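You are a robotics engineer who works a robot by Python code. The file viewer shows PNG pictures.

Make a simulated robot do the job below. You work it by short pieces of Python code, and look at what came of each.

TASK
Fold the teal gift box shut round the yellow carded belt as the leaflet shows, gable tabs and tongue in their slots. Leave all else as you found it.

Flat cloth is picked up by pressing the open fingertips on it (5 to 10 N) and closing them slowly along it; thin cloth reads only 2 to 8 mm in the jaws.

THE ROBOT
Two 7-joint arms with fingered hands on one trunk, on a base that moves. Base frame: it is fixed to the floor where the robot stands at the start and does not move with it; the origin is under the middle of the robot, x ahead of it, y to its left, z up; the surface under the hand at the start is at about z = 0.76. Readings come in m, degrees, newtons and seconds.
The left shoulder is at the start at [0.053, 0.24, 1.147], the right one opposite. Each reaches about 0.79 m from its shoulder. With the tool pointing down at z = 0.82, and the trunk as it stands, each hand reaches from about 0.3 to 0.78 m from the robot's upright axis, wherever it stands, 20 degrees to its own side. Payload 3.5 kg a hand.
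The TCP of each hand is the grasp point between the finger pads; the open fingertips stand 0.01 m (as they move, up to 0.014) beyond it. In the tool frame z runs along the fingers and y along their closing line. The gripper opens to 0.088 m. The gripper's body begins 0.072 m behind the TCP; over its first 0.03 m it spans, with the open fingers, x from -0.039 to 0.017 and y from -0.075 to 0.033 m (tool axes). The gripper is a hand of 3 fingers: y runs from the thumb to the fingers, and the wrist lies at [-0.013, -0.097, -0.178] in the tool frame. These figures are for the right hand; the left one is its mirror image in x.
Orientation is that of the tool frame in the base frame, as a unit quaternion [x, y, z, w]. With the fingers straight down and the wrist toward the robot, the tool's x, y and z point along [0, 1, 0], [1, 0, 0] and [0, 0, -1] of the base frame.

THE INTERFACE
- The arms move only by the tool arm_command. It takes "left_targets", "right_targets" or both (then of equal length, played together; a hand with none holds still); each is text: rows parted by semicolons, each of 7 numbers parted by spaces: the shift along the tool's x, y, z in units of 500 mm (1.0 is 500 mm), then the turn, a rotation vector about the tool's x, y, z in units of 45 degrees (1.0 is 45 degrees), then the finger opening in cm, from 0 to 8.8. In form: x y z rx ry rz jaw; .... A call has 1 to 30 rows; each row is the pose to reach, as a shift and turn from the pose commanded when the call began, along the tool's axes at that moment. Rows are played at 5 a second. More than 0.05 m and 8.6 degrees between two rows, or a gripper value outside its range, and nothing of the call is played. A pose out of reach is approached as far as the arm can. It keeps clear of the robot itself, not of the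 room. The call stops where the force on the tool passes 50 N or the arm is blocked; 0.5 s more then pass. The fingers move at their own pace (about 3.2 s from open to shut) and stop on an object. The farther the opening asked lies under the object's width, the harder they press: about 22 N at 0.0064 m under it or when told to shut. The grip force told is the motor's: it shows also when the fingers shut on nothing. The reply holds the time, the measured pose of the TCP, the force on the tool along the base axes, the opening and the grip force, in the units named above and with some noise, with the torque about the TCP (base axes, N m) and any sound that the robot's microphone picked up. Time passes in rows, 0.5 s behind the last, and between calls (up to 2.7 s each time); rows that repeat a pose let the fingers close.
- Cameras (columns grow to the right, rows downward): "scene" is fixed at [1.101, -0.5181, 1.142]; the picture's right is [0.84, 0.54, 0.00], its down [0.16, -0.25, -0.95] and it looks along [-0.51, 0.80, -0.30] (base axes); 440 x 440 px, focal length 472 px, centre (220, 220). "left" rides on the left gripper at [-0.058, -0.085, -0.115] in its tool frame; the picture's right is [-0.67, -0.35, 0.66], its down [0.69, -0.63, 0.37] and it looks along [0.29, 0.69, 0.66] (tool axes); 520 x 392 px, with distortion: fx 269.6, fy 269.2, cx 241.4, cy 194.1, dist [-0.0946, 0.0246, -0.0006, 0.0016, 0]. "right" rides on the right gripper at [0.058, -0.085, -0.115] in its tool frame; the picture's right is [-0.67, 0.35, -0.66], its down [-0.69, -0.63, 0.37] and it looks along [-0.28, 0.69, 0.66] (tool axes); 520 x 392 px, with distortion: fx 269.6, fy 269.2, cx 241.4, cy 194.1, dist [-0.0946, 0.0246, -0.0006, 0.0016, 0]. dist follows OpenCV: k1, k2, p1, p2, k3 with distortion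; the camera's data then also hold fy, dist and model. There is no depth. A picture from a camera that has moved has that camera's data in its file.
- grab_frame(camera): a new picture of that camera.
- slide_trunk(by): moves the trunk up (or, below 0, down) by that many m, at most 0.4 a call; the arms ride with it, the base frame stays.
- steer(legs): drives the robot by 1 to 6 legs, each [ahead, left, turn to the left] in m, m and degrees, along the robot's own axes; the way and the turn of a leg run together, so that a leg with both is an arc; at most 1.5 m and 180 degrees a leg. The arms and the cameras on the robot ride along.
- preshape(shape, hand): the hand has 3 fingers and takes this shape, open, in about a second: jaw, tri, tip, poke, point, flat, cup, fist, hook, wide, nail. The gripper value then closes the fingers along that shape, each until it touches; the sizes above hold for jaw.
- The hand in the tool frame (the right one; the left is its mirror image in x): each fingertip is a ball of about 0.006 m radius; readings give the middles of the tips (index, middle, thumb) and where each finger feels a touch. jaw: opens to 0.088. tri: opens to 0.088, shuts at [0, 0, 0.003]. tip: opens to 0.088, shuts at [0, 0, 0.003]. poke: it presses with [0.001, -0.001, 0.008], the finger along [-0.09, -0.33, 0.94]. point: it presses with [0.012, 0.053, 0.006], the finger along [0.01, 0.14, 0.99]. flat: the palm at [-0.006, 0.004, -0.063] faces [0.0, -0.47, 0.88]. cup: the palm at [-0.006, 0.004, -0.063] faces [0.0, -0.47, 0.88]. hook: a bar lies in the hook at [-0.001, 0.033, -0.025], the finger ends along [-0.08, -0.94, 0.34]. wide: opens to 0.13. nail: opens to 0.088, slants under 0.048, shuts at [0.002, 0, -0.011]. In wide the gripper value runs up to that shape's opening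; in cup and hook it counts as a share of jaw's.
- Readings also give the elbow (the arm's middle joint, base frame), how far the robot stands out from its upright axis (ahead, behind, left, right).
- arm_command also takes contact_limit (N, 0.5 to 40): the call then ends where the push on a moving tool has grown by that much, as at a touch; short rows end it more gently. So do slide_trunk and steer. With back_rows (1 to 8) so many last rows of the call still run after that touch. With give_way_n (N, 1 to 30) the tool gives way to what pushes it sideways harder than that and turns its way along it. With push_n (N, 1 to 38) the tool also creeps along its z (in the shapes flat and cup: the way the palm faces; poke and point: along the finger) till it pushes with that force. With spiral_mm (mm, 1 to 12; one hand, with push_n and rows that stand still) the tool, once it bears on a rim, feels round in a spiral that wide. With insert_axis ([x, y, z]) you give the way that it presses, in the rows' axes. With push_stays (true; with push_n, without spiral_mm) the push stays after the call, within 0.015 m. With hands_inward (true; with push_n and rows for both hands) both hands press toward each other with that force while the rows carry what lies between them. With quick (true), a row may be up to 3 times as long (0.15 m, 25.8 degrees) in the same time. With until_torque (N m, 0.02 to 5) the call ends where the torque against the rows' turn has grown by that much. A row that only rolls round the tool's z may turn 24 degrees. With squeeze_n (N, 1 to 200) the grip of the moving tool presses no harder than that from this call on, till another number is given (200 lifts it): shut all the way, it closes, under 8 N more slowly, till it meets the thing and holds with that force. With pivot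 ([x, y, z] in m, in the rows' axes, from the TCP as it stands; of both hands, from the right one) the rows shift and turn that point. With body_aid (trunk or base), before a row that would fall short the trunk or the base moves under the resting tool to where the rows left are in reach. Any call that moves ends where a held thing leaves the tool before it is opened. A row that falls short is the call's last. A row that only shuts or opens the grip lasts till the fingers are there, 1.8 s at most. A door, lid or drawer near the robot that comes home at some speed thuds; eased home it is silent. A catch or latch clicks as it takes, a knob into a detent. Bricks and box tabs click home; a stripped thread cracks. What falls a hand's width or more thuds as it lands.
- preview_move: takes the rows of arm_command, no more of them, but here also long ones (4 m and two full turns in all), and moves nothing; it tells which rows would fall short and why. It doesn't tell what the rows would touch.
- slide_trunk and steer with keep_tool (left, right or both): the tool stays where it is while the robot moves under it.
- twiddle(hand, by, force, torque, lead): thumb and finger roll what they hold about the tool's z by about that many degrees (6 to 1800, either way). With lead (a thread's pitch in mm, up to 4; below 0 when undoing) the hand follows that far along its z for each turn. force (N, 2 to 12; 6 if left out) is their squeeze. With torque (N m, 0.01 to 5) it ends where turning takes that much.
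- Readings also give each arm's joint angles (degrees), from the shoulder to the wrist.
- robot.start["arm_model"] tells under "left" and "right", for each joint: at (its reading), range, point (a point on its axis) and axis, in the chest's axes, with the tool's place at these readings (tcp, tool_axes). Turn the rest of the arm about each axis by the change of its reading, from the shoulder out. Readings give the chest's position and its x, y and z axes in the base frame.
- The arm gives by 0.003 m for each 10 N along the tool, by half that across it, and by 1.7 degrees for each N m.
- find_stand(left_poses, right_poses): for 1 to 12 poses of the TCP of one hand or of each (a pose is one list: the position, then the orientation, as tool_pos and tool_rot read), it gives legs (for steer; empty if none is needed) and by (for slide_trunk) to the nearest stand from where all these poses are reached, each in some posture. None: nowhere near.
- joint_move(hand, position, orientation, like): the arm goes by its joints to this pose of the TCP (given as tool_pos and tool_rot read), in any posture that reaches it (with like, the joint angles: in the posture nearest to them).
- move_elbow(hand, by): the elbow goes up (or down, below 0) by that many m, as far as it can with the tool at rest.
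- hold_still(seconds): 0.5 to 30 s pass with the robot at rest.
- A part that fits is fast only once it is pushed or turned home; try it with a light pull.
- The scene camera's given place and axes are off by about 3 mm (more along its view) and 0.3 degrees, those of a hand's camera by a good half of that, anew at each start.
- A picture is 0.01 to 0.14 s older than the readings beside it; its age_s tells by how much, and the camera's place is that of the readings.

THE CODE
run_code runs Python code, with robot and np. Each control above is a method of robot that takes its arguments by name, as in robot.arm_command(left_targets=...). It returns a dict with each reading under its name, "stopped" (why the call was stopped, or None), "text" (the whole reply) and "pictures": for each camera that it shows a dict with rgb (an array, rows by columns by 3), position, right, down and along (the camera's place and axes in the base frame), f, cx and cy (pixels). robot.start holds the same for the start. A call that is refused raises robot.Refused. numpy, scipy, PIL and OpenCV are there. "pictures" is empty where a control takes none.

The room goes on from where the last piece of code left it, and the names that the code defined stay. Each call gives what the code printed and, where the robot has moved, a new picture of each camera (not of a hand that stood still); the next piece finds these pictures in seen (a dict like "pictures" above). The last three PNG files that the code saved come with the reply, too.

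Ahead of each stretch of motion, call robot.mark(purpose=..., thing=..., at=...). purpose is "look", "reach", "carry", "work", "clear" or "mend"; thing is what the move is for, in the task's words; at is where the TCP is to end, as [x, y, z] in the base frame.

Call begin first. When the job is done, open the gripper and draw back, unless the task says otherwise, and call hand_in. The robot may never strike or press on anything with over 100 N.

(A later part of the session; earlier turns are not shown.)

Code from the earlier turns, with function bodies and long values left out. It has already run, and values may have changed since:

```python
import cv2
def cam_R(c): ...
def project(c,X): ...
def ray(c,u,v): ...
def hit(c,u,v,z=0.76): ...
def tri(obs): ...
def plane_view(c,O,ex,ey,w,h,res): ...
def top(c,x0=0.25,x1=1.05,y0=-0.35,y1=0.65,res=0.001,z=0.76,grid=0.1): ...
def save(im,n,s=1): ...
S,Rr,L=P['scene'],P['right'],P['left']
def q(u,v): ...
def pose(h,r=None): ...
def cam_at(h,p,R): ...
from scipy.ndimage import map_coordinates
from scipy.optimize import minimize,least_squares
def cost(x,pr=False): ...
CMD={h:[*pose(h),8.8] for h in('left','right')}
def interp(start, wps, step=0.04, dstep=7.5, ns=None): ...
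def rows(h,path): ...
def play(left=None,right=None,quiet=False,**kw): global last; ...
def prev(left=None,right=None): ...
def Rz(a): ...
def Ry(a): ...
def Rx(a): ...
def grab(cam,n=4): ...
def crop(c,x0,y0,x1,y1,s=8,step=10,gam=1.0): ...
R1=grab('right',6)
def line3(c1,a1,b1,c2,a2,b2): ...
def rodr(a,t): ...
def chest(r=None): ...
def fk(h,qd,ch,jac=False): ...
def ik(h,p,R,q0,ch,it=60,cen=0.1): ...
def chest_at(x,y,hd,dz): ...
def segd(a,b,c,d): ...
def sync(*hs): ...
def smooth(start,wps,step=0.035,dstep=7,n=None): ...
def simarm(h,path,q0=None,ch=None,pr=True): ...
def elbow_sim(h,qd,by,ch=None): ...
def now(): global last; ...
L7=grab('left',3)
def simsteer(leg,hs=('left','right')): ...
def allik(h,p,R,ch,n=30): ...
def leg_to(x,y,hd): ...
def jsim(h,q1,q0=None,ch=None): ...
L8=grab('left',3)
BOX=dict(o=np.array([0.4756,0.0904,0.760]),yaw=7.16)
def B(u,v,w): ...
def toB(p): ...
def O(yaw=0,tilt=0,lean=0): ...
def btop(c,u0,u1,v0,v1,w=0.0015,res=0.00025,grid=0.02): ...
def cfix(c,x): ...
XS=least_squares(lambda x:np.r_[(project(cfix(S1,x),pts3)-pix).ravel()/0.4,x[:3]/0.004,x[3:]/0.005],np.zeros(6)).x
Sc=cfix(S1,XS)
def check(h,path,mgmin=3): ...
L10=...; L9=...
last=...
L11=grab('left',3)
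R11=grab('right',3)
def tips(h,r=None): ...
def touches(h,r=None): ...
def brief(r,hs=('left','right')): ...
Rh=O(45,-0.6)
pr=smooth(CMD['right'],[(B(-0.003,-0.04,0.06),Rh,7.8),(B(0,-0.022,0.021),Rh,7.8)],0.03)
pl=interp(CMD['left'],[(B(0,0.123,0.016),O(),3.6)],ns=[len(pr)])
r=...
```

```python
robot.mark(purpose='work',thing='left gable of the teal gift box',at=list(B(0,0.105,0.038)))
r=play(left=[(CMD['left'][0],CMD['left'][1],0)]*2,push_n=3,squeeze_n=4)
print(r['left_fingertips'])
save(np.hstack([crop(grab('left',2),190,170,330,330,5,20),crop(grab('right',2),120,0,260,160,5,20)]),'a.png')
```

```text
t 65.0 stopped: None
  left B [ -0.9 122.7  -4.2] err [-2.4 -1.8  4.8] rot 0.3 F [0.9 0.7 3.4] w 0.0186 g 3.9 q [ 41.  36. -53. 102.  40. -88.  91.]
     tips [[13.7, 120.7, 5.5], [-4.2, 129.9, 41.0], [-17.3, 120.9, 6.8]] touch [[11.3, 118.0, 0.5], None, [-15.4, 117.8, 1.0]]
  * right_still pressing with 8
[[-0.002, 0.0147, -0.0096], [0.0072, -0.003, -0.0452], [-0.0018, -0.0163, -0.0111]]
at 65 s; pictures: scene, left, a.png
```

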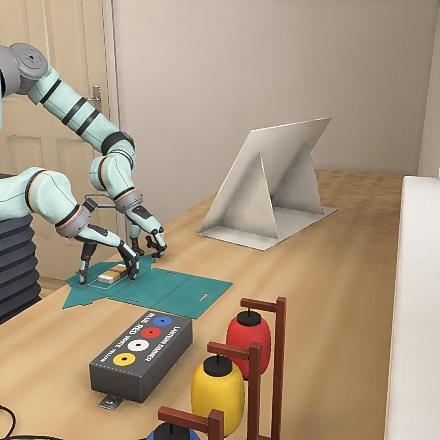

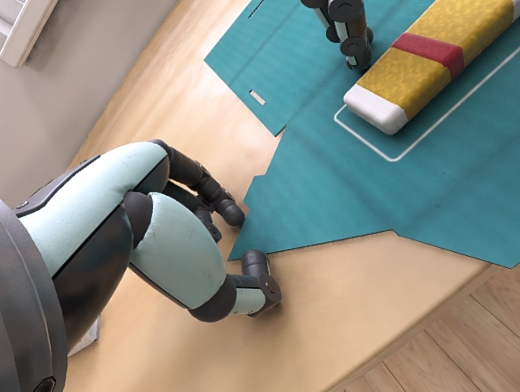

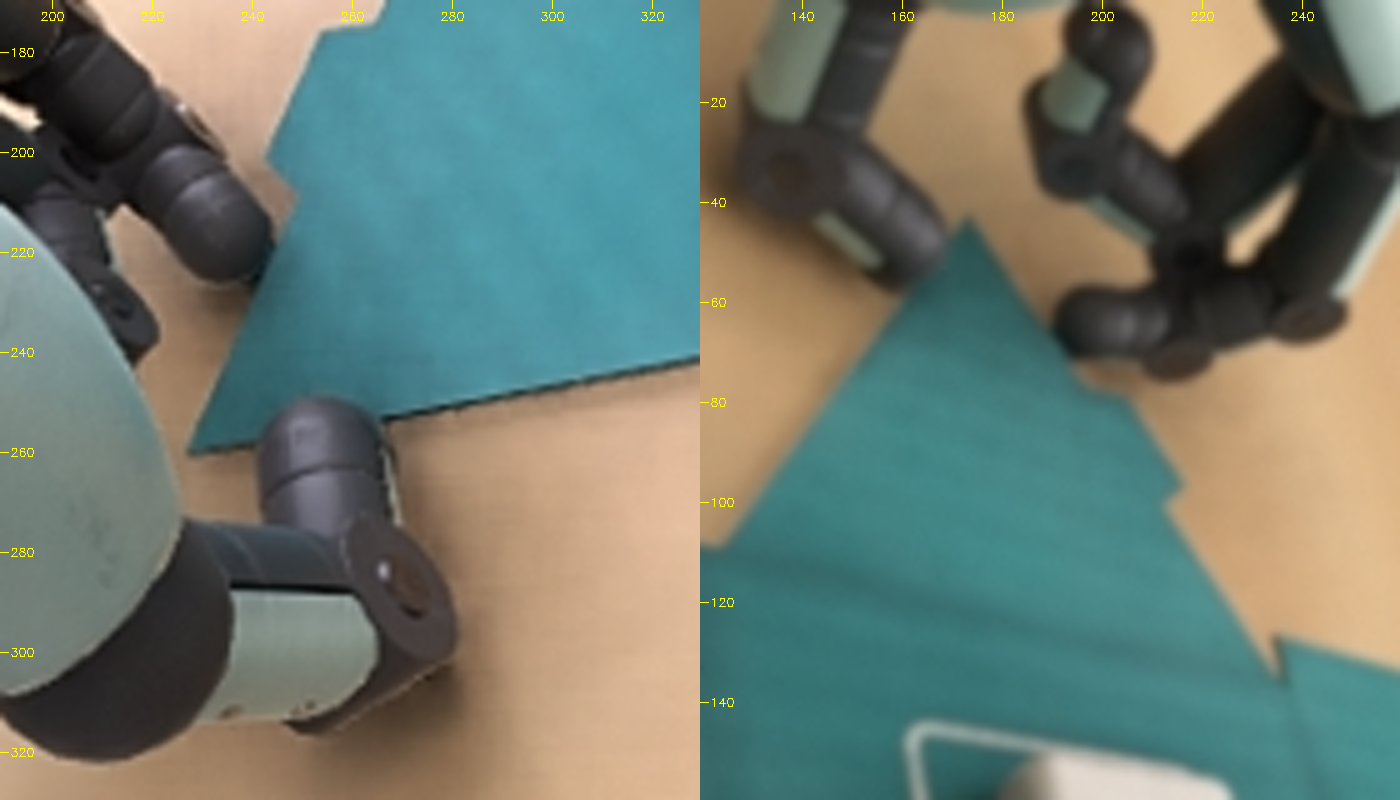

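```python
g0=toB(CMD['left'][0]);Rg=O()
def garc(th,r=0.052,s=1):
    t=np.radians(th);return B(*(g0+[0,s*r*(np.cos(t)-1),r*np.sin(t)+0.001]))
r=play(left=[(garc(t),Rg,0) for t in(4,9,15,21,27)])
brief(r,('right',))
def duo(a=(190,130,370,330),b=(100,0,280,200),s=4):
    global Lc,Rc_
    Lc=grab('left',2);Rc_=grab('right',2);save(np.hstack([crop(Lc,*a,s,20),crop(Rc_,*b,s,20)]),'a.png')
duo()
```

```text
t 66.5 stopped: None
  left B [ -0.9 117.4  19.5] err [ 0.   0.4 -0.9] rot 0.4 F [0.1 3.6 1.9] w 0.0176 g 4.0 q [ 42.  36. -51. 105.  43. -93.  92.]
     tips [[12.5, 115.6, 29.6], [-4.2, 124.6, 64.7], [-18.3, 116.8, 31.3]] touch [[10.0, 112.7, 23.6], None, [-13.8, 113.0, 24.8]]
  * right_still pressing with 8
t 66.5 stopped: None
  right B [  2.1 -20.1  10.4] err [-0.2  0.1  0.1] rot 0.3 F [-0.6 -1.2  7.4] w 0.0762 g 0.0 q [ 47.  29. -51.  92.  57. -68.  34.]
     tips [[30.8, 15.7, 7.3], [39.6, 5.3, 7.8], [-30.7, -52.4, 7.7]] touch [None, [39.8, 6.5, 0.5], None]
  * right_still pressing with 8
at 67 s; pictures: scene, left, a.png
```

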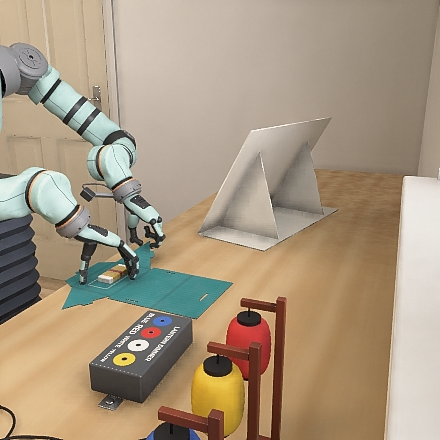

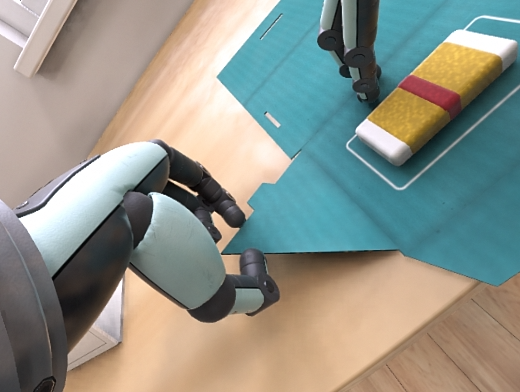

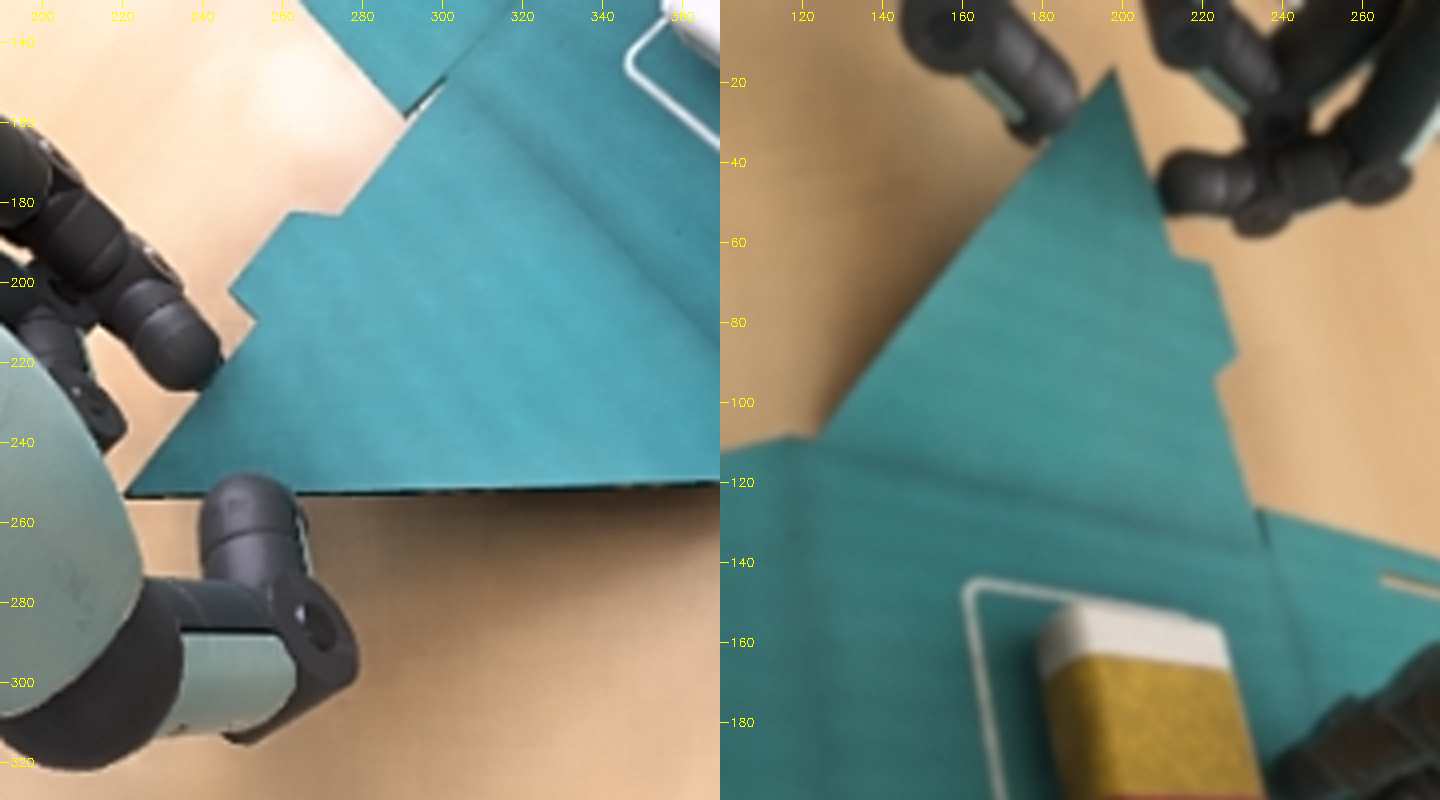

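```python
r=play(left=[(garc(t,0.0525),Rg,0) for t in np.linspace(27,75,9)[1:]])
brief(r,('right',))
duo((170,130,370,330),(120,0,320,200))
```

```text
t 68.5 stopped: None
  left B [-1.  83.6 48.2] err [-0.1 -0.2  0.7] rot 0.3 F [-1.5  2.2  6.2] w 0.0183 g 4.0 q [  45.   31.  -50.  106.   47. -102.   95.]
     tips [[13.0, 82.0, 59.2], [-4.5, 90.0, 94.0], [-17.4, 82.3, 59.0]] touch [[9.6, 79.1, 53.7], None, [-14.4, 78.1, 52.9]]
  * right_still pressing with 8
t 68.5 stopped: None
  right B [  0.7 -22.2  10.6] err [-1.6 -1.9  0.3] rot 0.3 F [-0.9 -2.4  7.2] w 0.0765 g 0.0 q [ 47.  29. -51.  92.  57. -68.  34.]
     tips [[29.4, 13.6, 7.5], [40.0, 3.8, 7.7], [-32.1, -54.4, 7.9]] touch [None, [39.2, 4.8, 0.6], None]
  * right_still pressing with 8
at 69 s; pictures: scene, left, a.png
```

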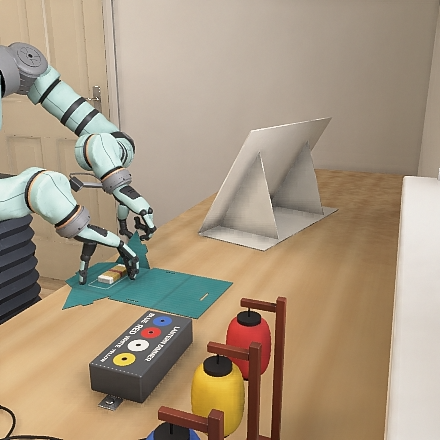

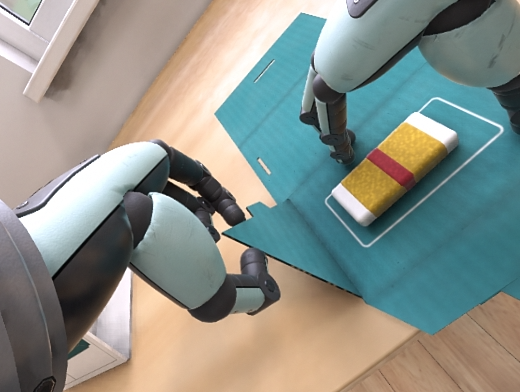

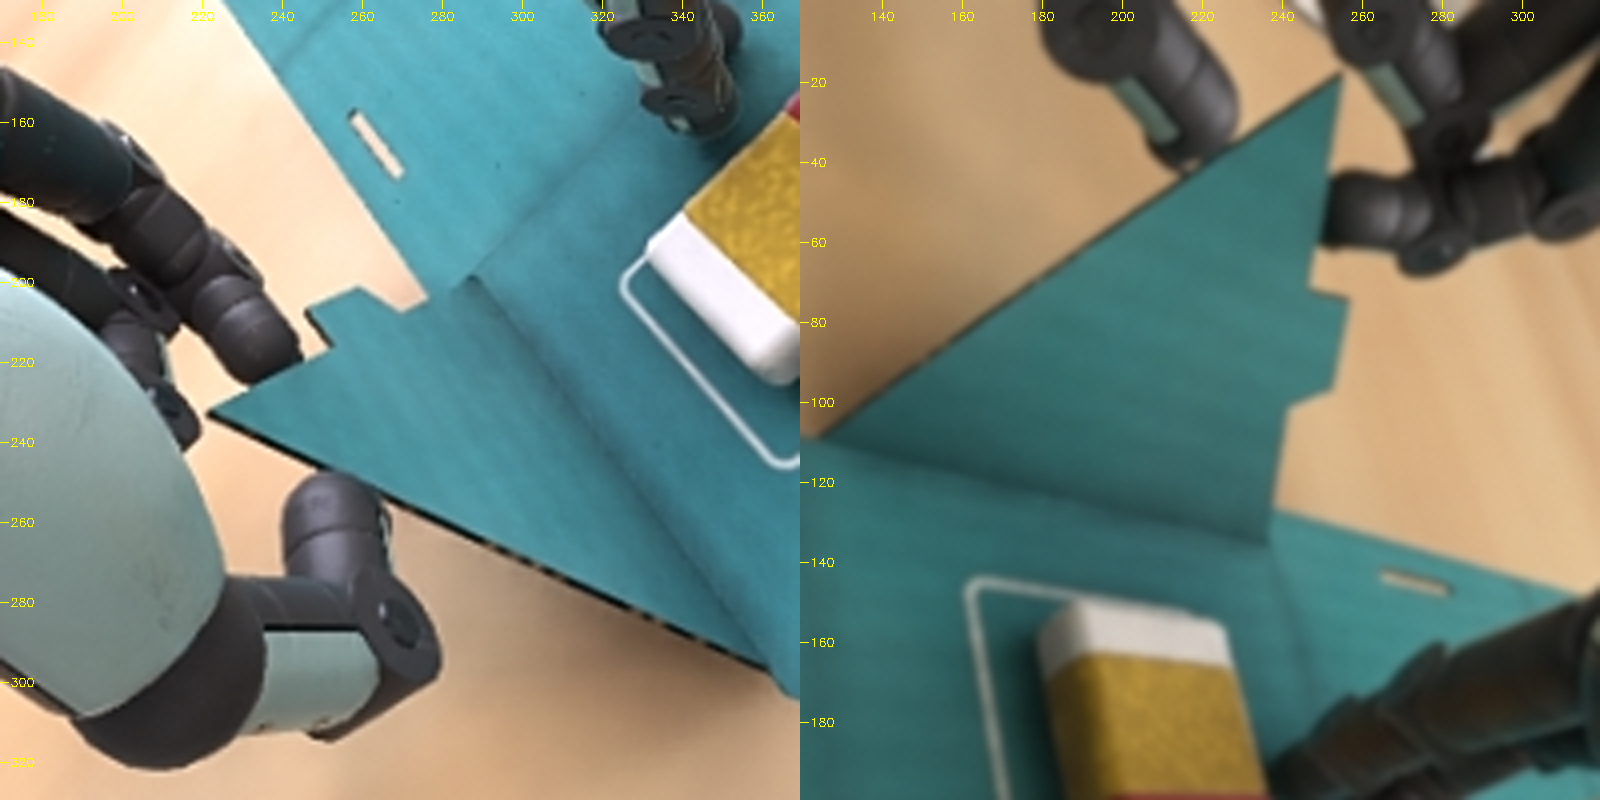

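```python
g0=g0+[-0.001,-0.0015,0]
r=play(left=[(garc(t,0.0535),Rg,0) for t in np.linspace(75,103,6)[1:]])
brief(r,('right',))
La=grab('left',1)
if not r['stopped']:
    r=play(left=[(CMD['left'][0],Rg,4.2)])
duo((170,130,370,330),(120,0,320,200))
save(crop(La,170,130,370,330,4,20),'b.png')
```

```text
t 70.0 stopped: None
  left B [-1.3 56.7 48.9] err [ 0.7  1.1 -0. ] rot 0.3 F [ 0.7 -0.5  3.3] w 0.0182 g 4.2 q [  47.   27.  -52.  103.   47. -104.   98.]
     tips [[12.8, 55.1, 59.9], [-4.8, 63.2, 94.7], [-17.9, 54.4, 59.6]] touch [[9.3, 51.5, 54.0], None, [-14.4, 51.7, 54.0]]
  * right_still pressing with 8
t 70.0 stopped: None
  right B [  1.1 -21.8  10.9] err [-1.2 -1.6  0.6] rot 0.3 F [-0.9 -1.4  7.8] w 0.077 g 0.1 q [ 47.  29. -51.  93.  57. -68.  34.]
     tips [[29.7, 14.0, 7.9], [39.9, 3.6, 8.8], [-31.7, -54.1, 8.2]] touch [None, [39.4, 5.4, 0.9], None]
  * right_still pressing with 8
t 71.3 stopped: None
  left B [-1.6 56.6 47.1] err [ 0.4  1.  -1.8] rot 0.2 F [0.5 0.  1. ] w 0.0421 g 0.0 q [  47.   27.  -52.  103.   47. -104.   98.]
     tips [[25.7, 55.7, 57.9], [-5.2, 63.9, 86.5], [-29.8, 56.9, 57.9]] touch [None, None, None]
  * right_still pressing with 8
at 71 s; pictures: scene, left, a.png, b.png
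```

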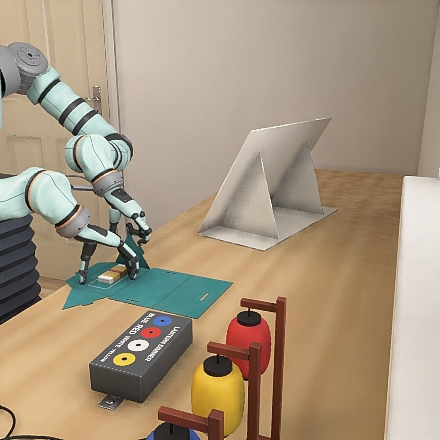

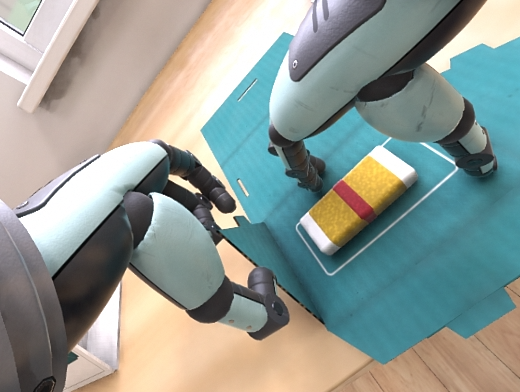

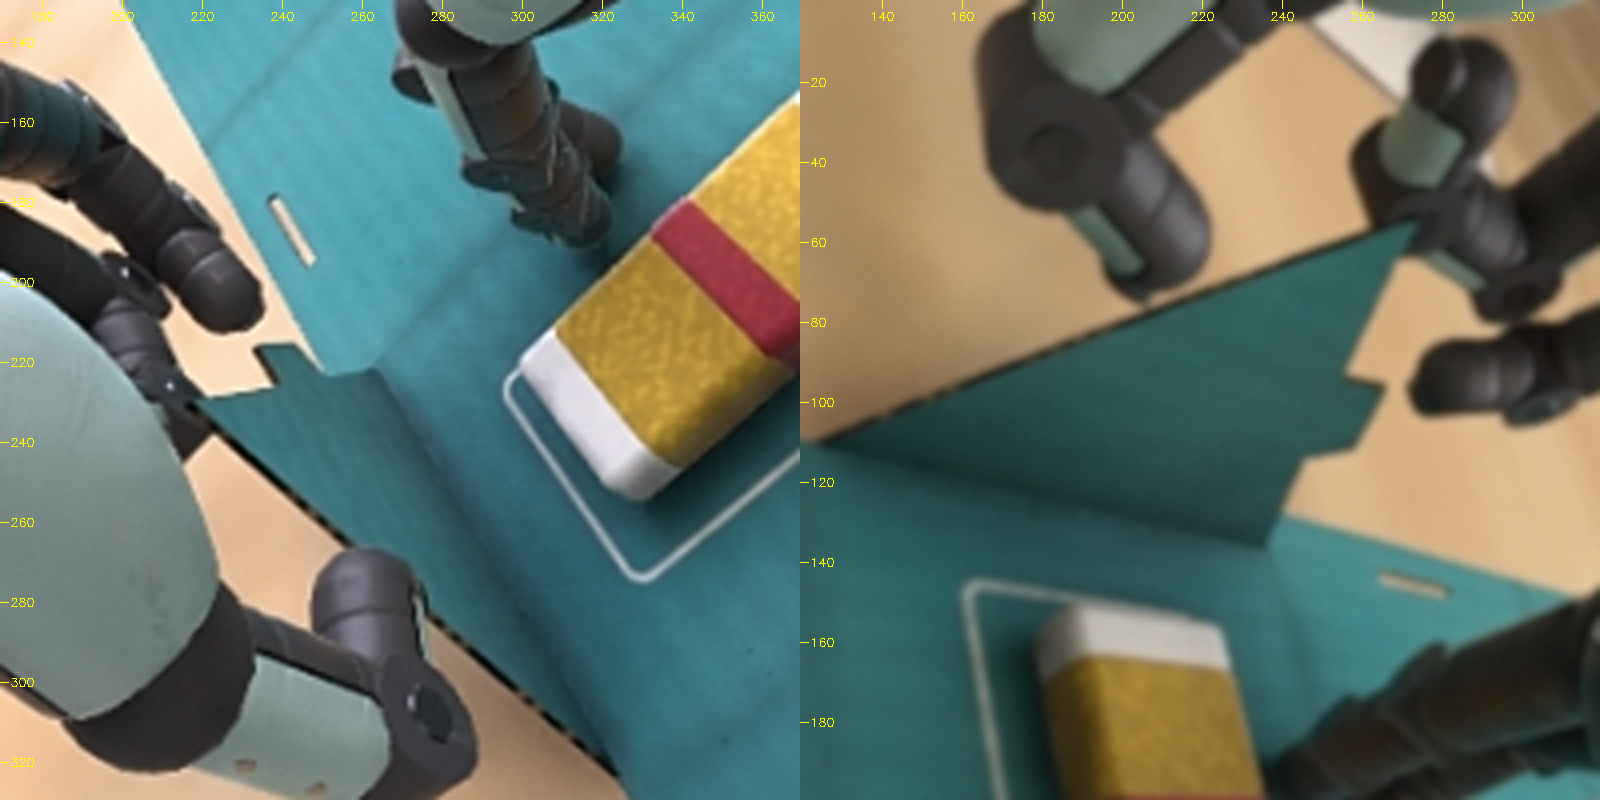

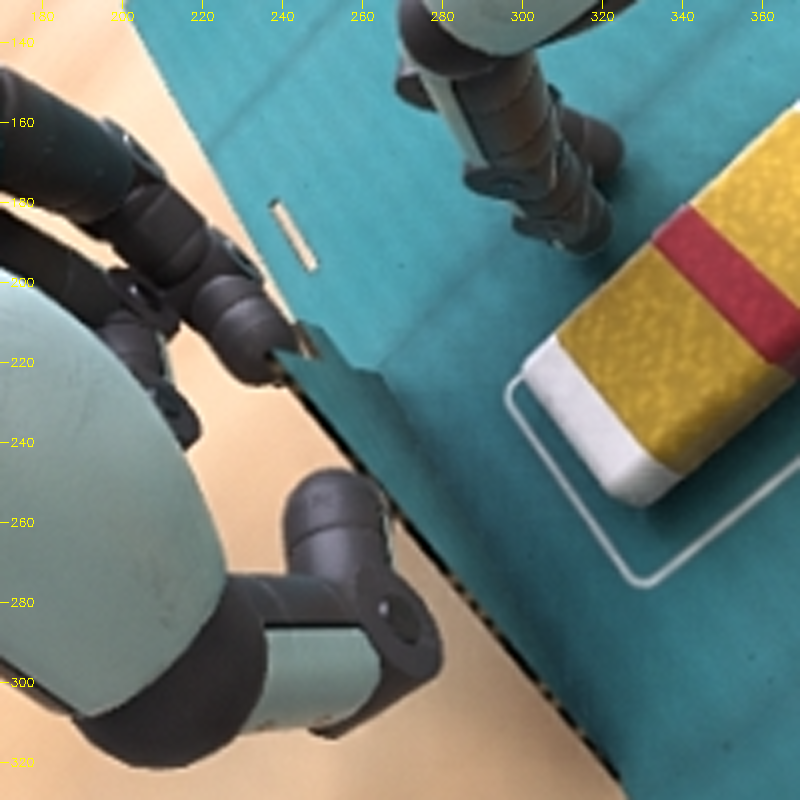

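```python
BOX['o']=B(-0.001,0,0)
D=dict(a=0.0462,b=0.0658,ga=0.0433,gh=0.0745,rl=0.0908,fl=0.0885,hw=0.076,ll=0.0283,tl=0.0105,t=0.0012)
def model(ang,side=1,D=D):
    # polylines in box frame; side=+1 inner face, -1 outer face, 0 middle
    a,b,t=D['a'],D['b'],D['t'];h=t/2;out={};s=side*h
    def d2(th): th=np.radians(th);return np.array([np.cos(th),np.sin(th)]),np.array([-np.sin(th),np.cos(th)])
    for n,sg in(('gl',1),('gr',-1)):
        e,nn=d2(ang[n]);pl=[(-D['ga'],0),(0,D['gh']),(0.0158,0.0477),(0.0252,0.0489),(0.0333,0.0342),(0.0275,0.0282),(D['ga'],0)]
        out[n]=np.array([[u,sg*(b+r*e[0]+s*nn[0]),h+r*e[1]+s*nn[1]] for u,r in pl])
    def panel(o,th,pl,sg=1):
        e,nn=d2(th);return np.array([[sg*(o[0]+r*e[0]+s*nn[0]),v,o[1]+r*e[1]+s*nn[1]] for r,v in pl]),e
    hw=D['hw'];o=np.array([a,h])
    out['roofL'],e=panel(o,ang['ro'],[(0,hw),(D['rl'],hw)]);out['roofR'],e=panel(o,ang['ro'],[(0,-hw),(D['rl'],-hw)])
    for n,sg in(('slotL',1),('slotR',-1)): out[n],_=panel(o,ang['ro'],[(0.032,sg*(b-.0016)),(0.058,sg*(b-.0016)),(0.058,sg*(b+.0016)),(0.032,sg*(b+.0016)),(0.032,sg*(b-.0016))])
    o2=o+D['rl']*e;th=ang['ro']+ang['fr']
    out['ridge'],_=panel(o2,th,[(0,hw),(0,-hw)])
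    out['front'],_=panel(o2,th,[(0,hw),(D['fl'],hw),(D['fl'],-hw),(0,-hw)])
    out['slotT'],_=panel(o2,th,[(0.0613,.016),(0.0653,.016),(0.0653,-.016),(0.0613,-.016),(0.0613,.016)])
    out['lipL'],e=panel(o,ang['li'],[(0,b),(D['ll'],0.0505),(D['ll'],0.016)],-1);out['lipR'],e=panel(o,ang['li'],[(0,-b),(D['ll'],-0.0505),(D['ll'],-0.016)],-1)
    out['tongue'],_=panel(o+D['ll']*e,ang['li']+ang['to'],[(0,.0155),(D['tl'],.0122),(D['tl'],-.0122),(0,-.0155)],-1)
    return out
ANG=dict(gl=0,gr=0,ro=0,fr=0,li=0,to=0)
def toW(Pb,dp=(0,0,0)): return BOX['o']+Rz(BOX['yaw']).apply(Rz(dp[2]).apply(Pb)+[dp[0],dp[1],0])
def overlay(c,ang,box=(0,0,520,392),s=3,dp=(0,0,0),side=1,gam=1.0,names=None):
    im=crop(c,*box,s,20,gam)
    for n,pl in model(ang,side).items():
        if names and n not in names: continue
        pl=np.vstack([np.linspace(pl[i],pl[i+1],8) for i in range(len(pl)-1)])
        uv=(project(c,toW(pl,dp))-box[:2]+.5)*s-.5;uv=uv[~np.isnan(uv).any(1)]
        if len(uv)>1: cv2.polylines(im,[(uv*16).astype(np.int32)],False,(255,40,40),1,cv2.LINE_AA,4)
    return im
def teal(c):
    f=c['rgb'].astype(float);return cv2.GaussianBlur((f[...,1]-f[...,0])/(f[...,1]+f[...,0]+8),(0,0),0.5)
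def samples(ang,names,side,D=D):
    M=model(ang,side,D);M0=model(ang,side);Ps=[];Ts=[]
    for n in names:
        pl=M[n]
        for i in range(len(pl)-1):
            k=max(1,int(round(np.linalg.norm(M0[n][i+1]-M0[n][i]),5)/0.004));t=(np.arange(k)+.5)/k
            Ps.append(pl[i]+t[:,None]*(pl[i+1]-pl[i]));Ts.append(np.tile((pl[i+1]-pl[i])*1e-3,(k,1)))
    return np.vstack(Ps),np.vstack(Ts)
def edges(c,X,T,rng):
    uv=project(c,X);tg=project(c,X+T)-uv;tg/=np.linalg.norm(tg,axis=1)[:,None];nn=tg[:,::-1]*[1,-1]
    ok=~np.isnan(nn).any(1);uv=np.nan_to_num(uv);nn=np.nan_to_num(nn);H,Wd=c['rgb'].shape[:2]
    ok&=(uv[:,0]>4)&(uv[:,1]>4)&(uv[:,0]<Wd-5)&(uv[:,1]<H-5)
    ss=np.arange(-rng-2.5,rng+2.51,0.25);Q=uv[:,None]+ss[None,:,None]*nn[:,None]
    tv=map_coordinates(teal(c),[Q[...,1],Q[...,0]],order=1,mode='nearest')
    rv=map_coordinates(cv2.GaussianBlur(c['rgb'][...,0].astype(float),(0,0),0.7),[Q[...,1],Q[...,0]],order=1,mode='nearest')
    g=np.abs(rv[:,12:-8]-rv[:,8:-12])*((np.maximum(tv[:,20:],tv[:,:-20])>0.22)&(np.minimum(tv[:,20:],tv[:,:-20])<0.0))
    k=g.argmax(1);ok&=(g.max(1)>12)&(k>0)&(k<g.shape[1]-1)
    return uv+ss[10:-10][k][:,None]*nn,nn,ok
def fit(cs,ang,free,names,side=1,dp=(0,0,0),posefree=True,rngs=(10,6,3,2)):
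    x=np.r_[np.array(dp)*[1000,1000,1],[ang[k] for k in free]].astype(float);x0=x.copy()
    def un(x): return {**ang,**dict(zip(free,x[3:]))},(x[0]/1000,x[1]/1000,x[2])
    for rng in rngs:
        a,d=un(x);Pb,Tb=samples(a,names,side);X=toW(Pb,d);T=toW(Pb+Tb,d)-X;E=[edges(c,X,T,rng) for c in cs]
        def res(x):
            a,d=un(x);X=toW(samples(a,names,side)[0],d)
            return np.concatenate([np.nan_to_num(((project(c,X)-e[0])*e[1]).sum(1)[e[2]]) for c,e in zip(cs,E)]+[(x[:3]-x0[:3])*(0.05 if posefree else 1e3)])
        s=least_squares(res,x,loss='cauchy' if posefree else 'soft_l1',f_scale=max(0.5,rng/4));x=s.x
    a,d=un(x);print('fit dp(mm,deg)',x[:3].round(2),{k:round(float(a[k]),1) for k in free},'n',[int(e[2].sum()) for e in E],'med',np.median(np.abs(s.fun)).round(2))
    return a,d
OUT=['gl','gr','roofL','roofR','front','lipL','lipR','tongue']
for c in(L7,L8,L9,L11,R11,Sc): fit([c],ANG,[],OUT)
for c,g_ in((La,105),(Lc,96),(Rc_,96)): a,d=fit([c],{**ANG,'gl':g_},['gl'],OUT,dp=(-0.003 if c is Rc_ else -0.001,-0.0015,0))
a,d=fit([Lc],{**ANG,'gl':96},['gl'],OUT,dp=(-0.001,-0.0015,0))
save(overlay(Lc,a,dp=d),'a.png')
```

```text
fit dp(mm,deg) [0.18 0.32 0.05] {} n [80] med 0.04
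fit dp(mm,deg) [ 0.12  1.43 -0.08] {} n [100] med 0.1
fit dp(mm,deg) [ 0.74 -1.29  0.16] {} n [176] med 0.24
fit dp(mm,deg) [-0.06 -0.37  0.1 ] {} n [119] med 0.18
fit dp(mm,deg) [-5.12 -1.86  0.46] {} n [207] med 0.26
fit dp(mm,deg) [ 1.26 -0.06  0.26] {} n [227] med 0.27
fit dp(mm,deg) [-0.37 -1.81  0.87] {'gl': 102.3} n [128] med 0.26
fit dp(mm,deg) [ 0.26 -2.42  0.75] {'gl': 93.3} n [136] med 0.25
fit dp(mm,deg) [-3.97 -4.63  0.62] {'gl': 92.8} n [116] med 0.75
fit dp(mm,deg) [ 0.26 -2.42  0.75] {'gl': 93.3} n [136] med 0.25
at 71 s; pictures: a.png
```

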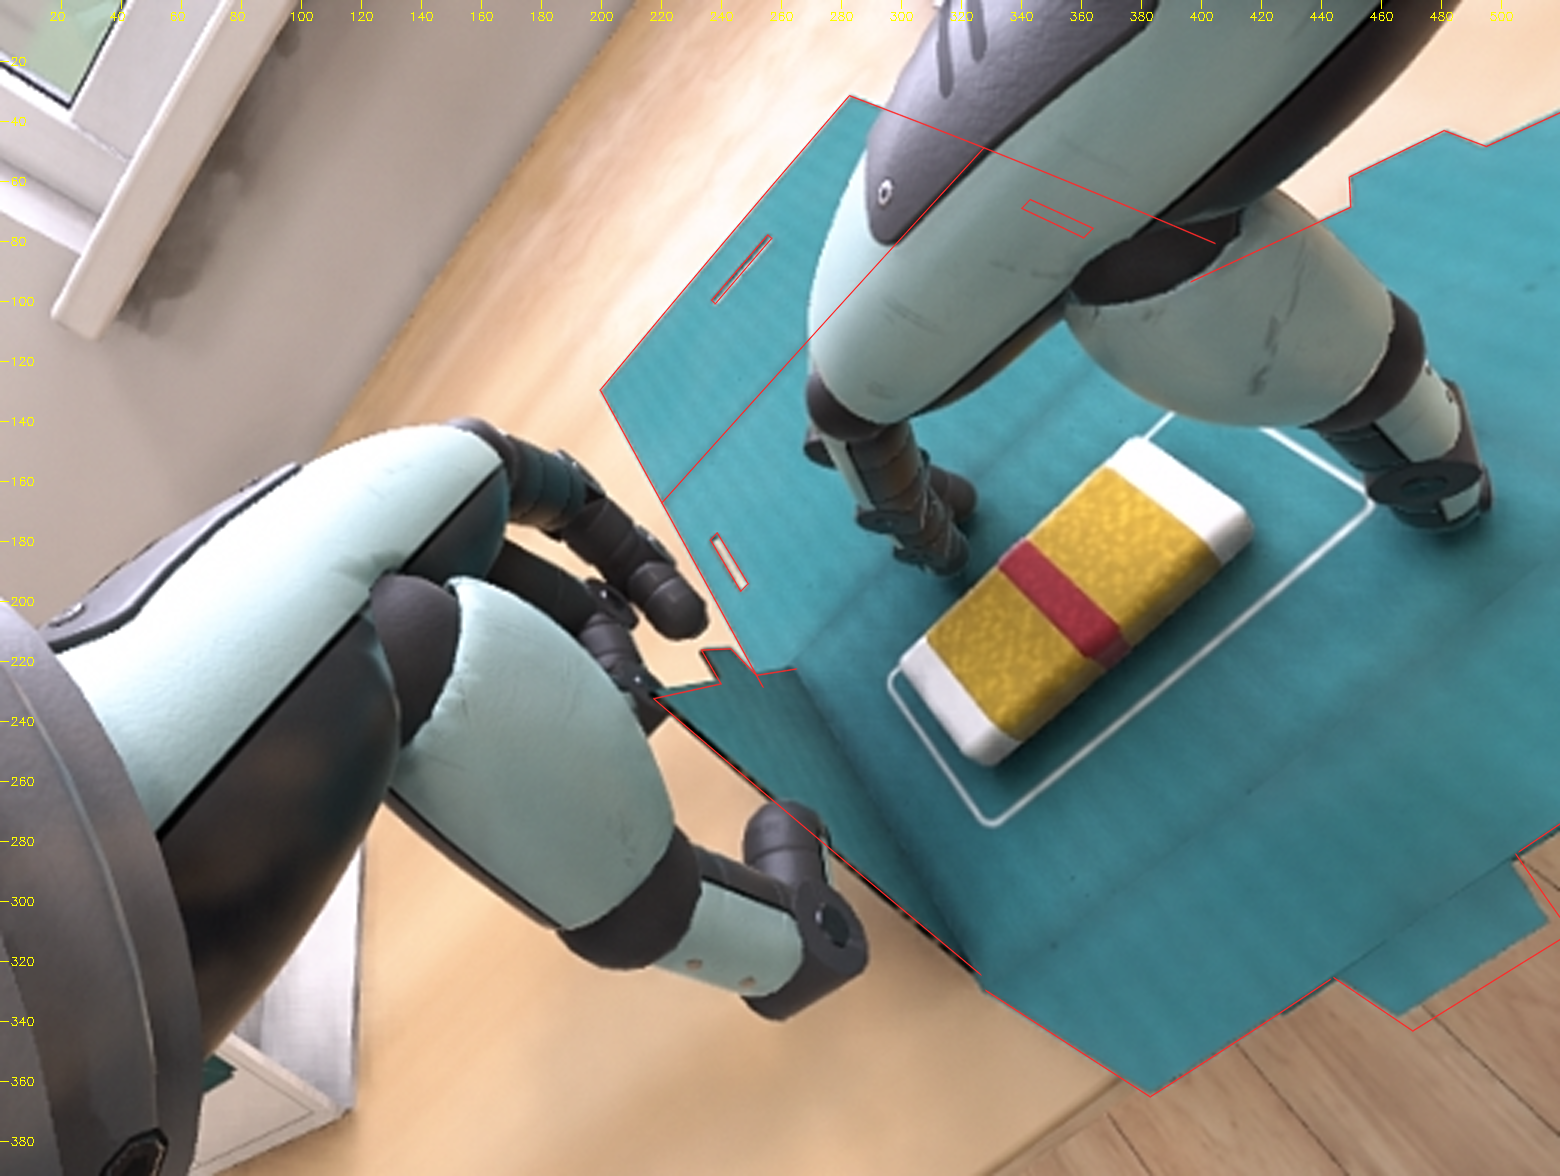

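```python
D['tl']=0.0085
robot.mark(purpose='clear',thing='left gable of the teal gift box',at=list(CMD['left'][0]+[0,0,0.022]))
r=play(left=interp(CMD['left'],[(CMD['left'][0]+[0,0.002,0.022],Rg,4.2)],0.011))
L12=grab('left',2);R12=grab('right',2)
for g_ in(90,82,74): fit([L12],{**ANG,'gl':g_},['gl'],OUT,dp=d)
a,d=fit([L12],{**ANG,'gl':86},['gl'],OUT,dp=d)
a2,d2=fit([R12],a,['gl'],OUT,dp=(-0.004,-0.0045,0.6))
save(np.hstack([overlay(L12,a,(170,130,370,330),4,dp=d),overlay(R12,a2,(120,0,320,200),4,dp=d2)]),'a.png')
```

```text
t 72.2 stopped: None
  left B [-1.5 57.7 68.9] err [-0.8  0.1 -2. ] rot 0.3 F [ 0.5  0.8 -0.1] w 0.0422 g 0.2 q [  48.   27.  -50.  106.   50. -109.   99.]
     tips [[25.8, 56.8, 79.7], [-5.1, 65.1, 108.3], [-29.7, 58.1, 79.7]] touch [None, None, None]
  * right_still pressing with 8
fit dp(mm,deg) [-0.61 -1.87  0.77] {'gl': 88.3} n [129] med 0.26
fit dp(mm,deg) [-0.59 -1.87  0.78] {'gl': 80.1} n [134] med 0.27
fit dp(mm,deg) [-0.62 -1.86  0.77] {'gl': 80.2} n [133] med 0.25
fit dp(mm,deg) [-0.6  -1.86  0.77] {'gl': 80.2} n [133] med 0.25
fit dp(mm,deg) [-3.87 -4.92  0.69] {'gl': 59.2} n [108] med 0.59
at 72 s; pictures: scene, left, a.png
```

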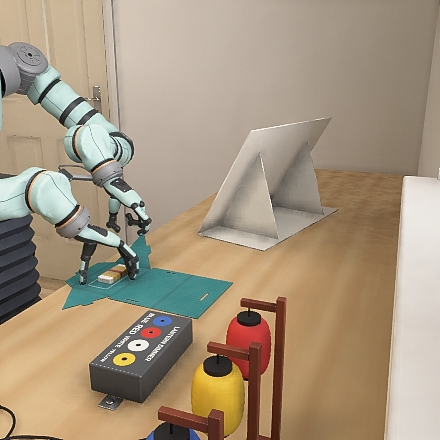

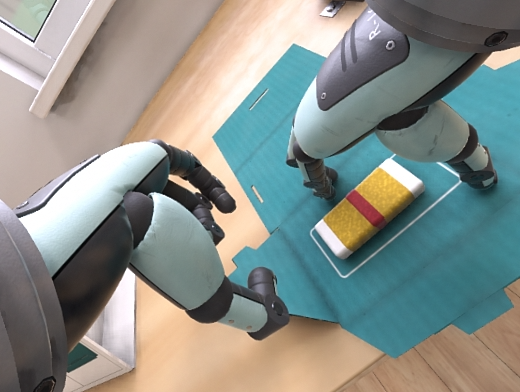

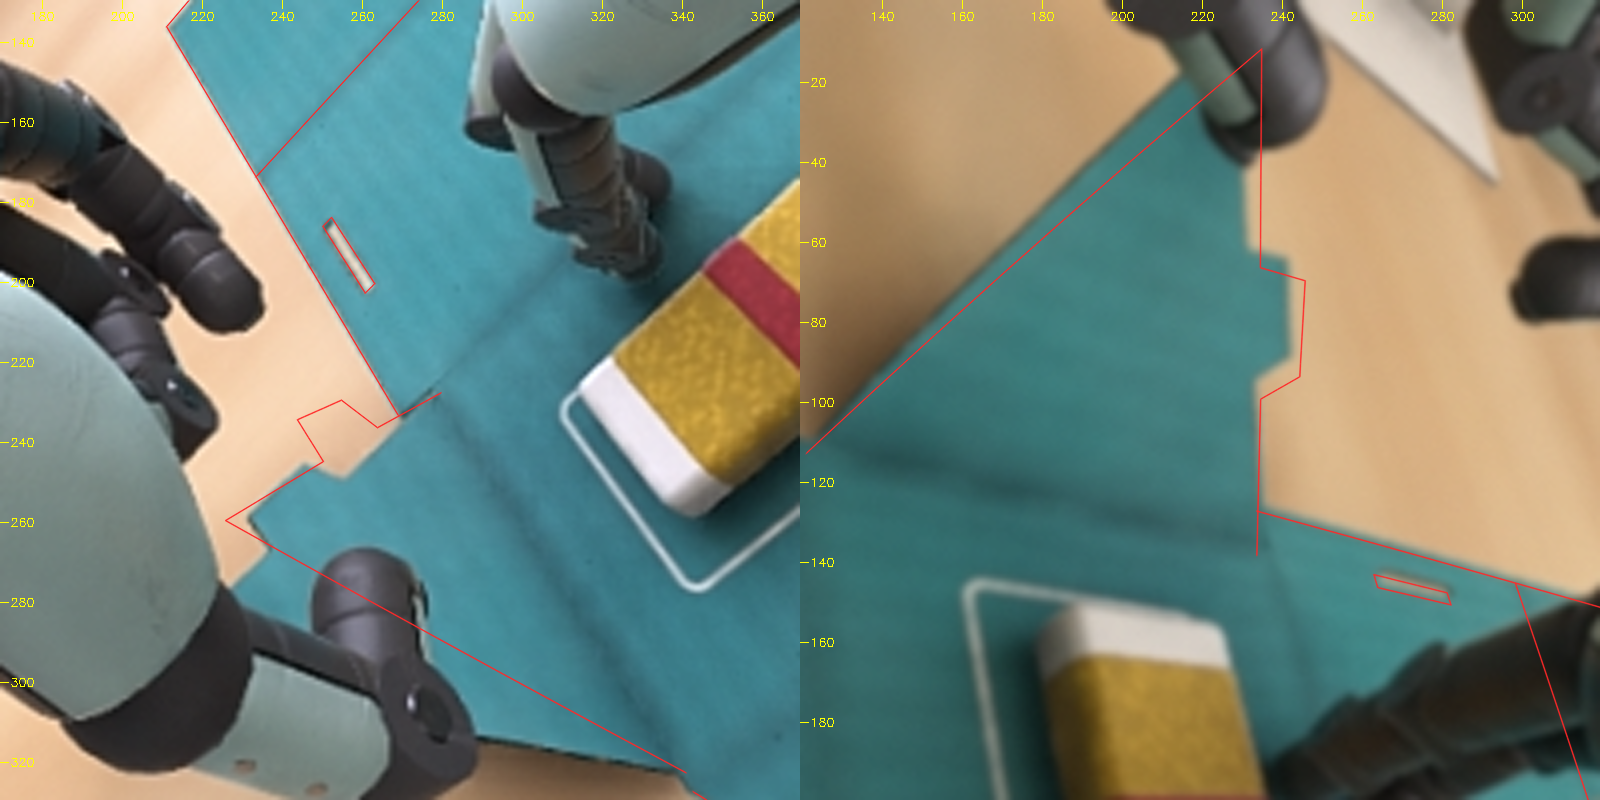

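```python
a,d=fit([L12],{**ANG,'gl':50},['gl'],OUT,dp=d)
def hfix(c,x):
    # correction given in the camera's own axes
    Rc0=cam_R(c).T;return cfix(c,np.r_[Rc0@x[:3],Rc0@x[3:]])
A0=dict(ANG);d0=(0,0,0)
sets=[(L7,0,0,0),(L8,0,0,0),(L9,0,0,0),(L10,0,0,0),(L11,0,0,0),(L,0,0,0),(R11,1,0,0),(R1,1,0,0),(Lc,0,1,1),(Rc_,1,1,1),(L12,0,1,2),(R12,1,1,2)]
x=np.zeros(12+6+2+1);x[15:18]=d;x[18:20]=93.3,a['gl'];x[6:9]=cam_R(R11)@Rz(7).apply([0.004,0.002,0])
for rng in(6,4,2.5,2):
    def parts(x,s):
        c,k,ip,ia=s;an={**A0,'gl':[0,x[18],x[19]][ia]};Pb,Tb=samples(an,OUT,0.5);dd=x[12+3*ip:15+3*ip]
        X=toW(Pb,dd);return hfix(c,x[6*k:6*k+6]),X+[0,0,x[20]],toW(Pb+Tb,dd)-X
    E=[edges(*parts(x,s),rng) for s in sets]
    def res(x):
        o=[]
        for s,e in zip(sets,E):
            c,X,T=parts(x,s);o.append(((project(c,X)-e[0])*e[1]).sum(1)[e[2]])
        o=np.concatenate(o);o=np.sign(o)*0.5*np.sqrt(np.log1p((o/0.5)**2))
        return np.r_[o,x[0:3]/0.002,x[3:6]/0.004,x[6:9]/0.002,x[9:12]/0.004,x[20]/0.0005]
    s_=least_squares(res,x,x_scale=np.r_[[1e-3]*14,.1,1e-3,1e-3,.1,1,1,1e-3],max_nfev=8);x=s_.x
print(x,np.median(np.abs(s_.fun)))
XH={'left':x[:6].copy(),'right':x[6:12].copy()}
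for c,k,ip,ia in sets: fit([hfix(c,x[6*k:6*k+6])],{**A0,'gl':[0,x[18],x[19]][ia]},['gl'] if ia else [],OUT,0.5,dp=x[12+3*ip:15+3*ip],rngs=(4,2))
```

```text
fit dp(mm,deg) [-0.61 -1.76  0.74] {'gl': 51.7} n [152] med 0.28
[ 0.0026 -0.0011 -0.0001  0.0001 -0.0032 -0.0043  0.0004  0.0007  0.0051  0.0018  0.0064  0.0029  0.0012 -0.0026  0.2744  0.0005 -0.0042  0.8165
 94.3359 50.8875 -0.0004] 0.25200598968645704
fit dp(mm,deg) [ 0.24 -2.63  0.3 ] {} n [80] med 0.03
fit dp(mm,deg) [ 0.68 -1.62  0.12] {} n [101] med 0.15
fit dp(mm,deg) [ 0.75 -3.75  0.4 ] {} n [176] med 0.41
fit dp(mm,deg) [ 0.93 -2.66  0.4 ] {} n [166] med 0.37
fit dp(mm,deg) [ 0.33 -2.69  0.31] {} n [120] med 0.26
fit dp(mm,deg) [ 1.06 -1.7  -0.19] {} n [96] med 0.18
fit dp(mm,deg) [ 1.03 -2.57  0.26] {} n [207] med 0.26
fit dp(mm,deg) [ 1.05 -2.8   0.36] {} n [147] med 0.42
fit dp(mm,deg) [ 0.61 -4.8   0.94] {'gl': 93.9} n [142] med 0.23
fit dp(mm,deg) [ 0.5  -4.17  0.78] {'gl': 94.5} n [140] med 0.3
fit dp(mm,deg) [-0.28 -4.27  0.98] {'gl': 50.7} n [150] med 0.27
fit dp(mm,deg) [ 0.46 -4.11  0.74] {'gl': 51.5} n [139] med 0.27
at 72 s; pictures: none, as the robot has not moved
```

```python
x=np.zeros(21);x[15:18]=-0.0005,-0.0018,0.75;x[18:20]=93.5,51.3;x[6:12]=XH['right']
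for rng in(6,4,2.5,2):
    E=[edges(*parts(x,s),rng) for s in sets]
    x=least_squares(lambda x:np.r_[res(x),x[12:14]/0.00005,x[:3]/0.0004,x[3:6]/0.001],x,x_scale=np.r_[[1e-3]*14,.1,1e-3,1e-3,.1,1,1,1e-3],max_nfev=8).x
print(x);XH={'left':x[:6].copy(),'right':x[6:12].copy()}
def look(cam,n=2):
    c=grab(cam,n);return cfix(c,XS) if cam=='scene' else hfix(c,XH[cam])
def adopt(d): BOX['o']=B(d[0],d[1],0);BOX['yaw']+=d[2]
adopt(x[15:18]);ANG['gl']=x[19]
def at(pb,R,off,j): return (B(*pb)-R.apply(off),R,j)
offL=np.array([-0.002,0,-0.011]);Rl=O(0,0,-35)
robot.mark(purpose='reach',thing='left gable of the teal gift box',at=list(B(0,0.12,0.04)))
pl=smooth(CMD['left'],[at((0,0.115,0.078),O(0,0,-25),offL,0.6),at((0,0.132,0.062),Rl,offL,0),at((0,0.122,0.048),Rl,offL,0)],0.014,5)
def gpt(th,rho,s=1,off=0.007):
    t=np.radians(th)-np.arcsin(off/rho);return (0,s*(D['b']+rho*np.cos(t)),0.0006+rho*np.sin(t))
pl2=[at(gpt(t,rho),Rl,offL,0) for t,rho in[(52,.064),(60,.057),(70,.05),(82,.045),(94,.042),(106,.04),(116,.04),(125,.04),(132,.04)]]
if check('left',pl+pl2):
    prev(left=pl+pl2)
    r=play(left=pl)
```

```text
[ 0.0005  0.0007 -0.0004 -0.0001 -0.0009 -0.0023 -0.0009 -0.0016  0.0044  0.0015  0.0064  0.0027  0.      0.      0.1691 -0.0011 -0.002   0.8021
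 94.2876 51.2582  0.    ]
  sim left: err 0.0000 margin 33 leaf 0.167 q [ 31.  30. -41. 101.  40. -58.  83.] elbow [0.135 0.407 0.91 ] min wrist z 0.923
every row is in reach
left fingertips at the last pose, as now bent (base frame): [[0.494, 0.136, 0.792], [0.461, 0.155, 0.811], [0.439, 0.13, 0.792]]
t 74.5 stopped: None
  left B [ -1.2 119.7  35.6] err [-1.2  2.4 -2.2] rot 0.3 F [ 0.7 -0.8 -0.3] w 0.0 g 3.2 q [ 28.  43. -37. 106.  50. -53.  76.]
     tips [[3.1, 122.5, 46.0], [-4.1, 148.7, 63.5], [-6.9, 124.5, 45.3]] touch [None, None, None]
  * right_still pressing with 8
at 74 s; pictures: scene, left
```

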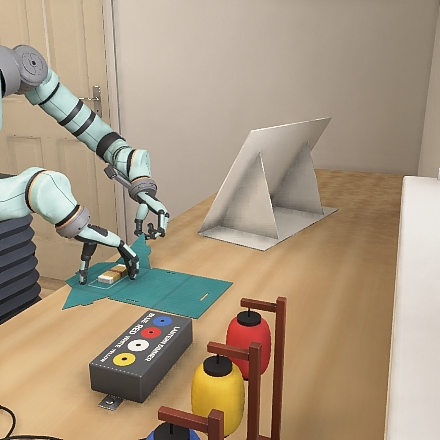

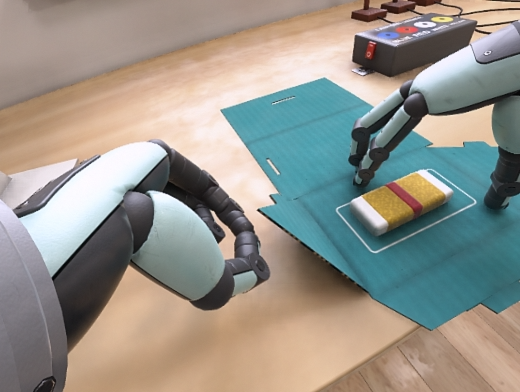

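```python
fit([look('left')],ANG,['gl'],OUT,0.5)
robot.mark(purpose='work',thing='left gable of the teal gift box',at=list(pl2[-1][0]))
r=play(left=pl2)
Lc=look('left');Rc_=look('right')
a,d=fit([Lc],{**ANG,'gl':134},['gl'],OUT,0)
save(np.hstack([overlay(Lc,a,(170,130,370,330),4,dp=d,side=0),overlay(Rc_,a,(110,70,310,270),4,dp=d,side=0)]),'a.png')
```

```text
fit dp(mm,deg) [ 0.33 -0.06  0.  ] {'gl': 51.6} n [151] med 0.79
t 76.8 stopped: None
  left B [-0.4 39.5 23.5] err [-0.4 -0.5 -0.9] rot 0.3 F [-0.1 -0.2  0. ] w 0.0 g 2.6 q [ 31.  30. -41. 101.  40. -58.  83.]
     tips [[2.9, 43.1, 34.2], [-3.4, 71.0, 54.9], [-6.7, 43.8, 34.1]] touch [None, None, None]
  * right_still pressing with 8
fit dp(mm,deg) [-0.41  0.75  0.05] {'gl': 136.2} n [138] med 0.24
at 77 s; pictures: scene, left, a.png
```

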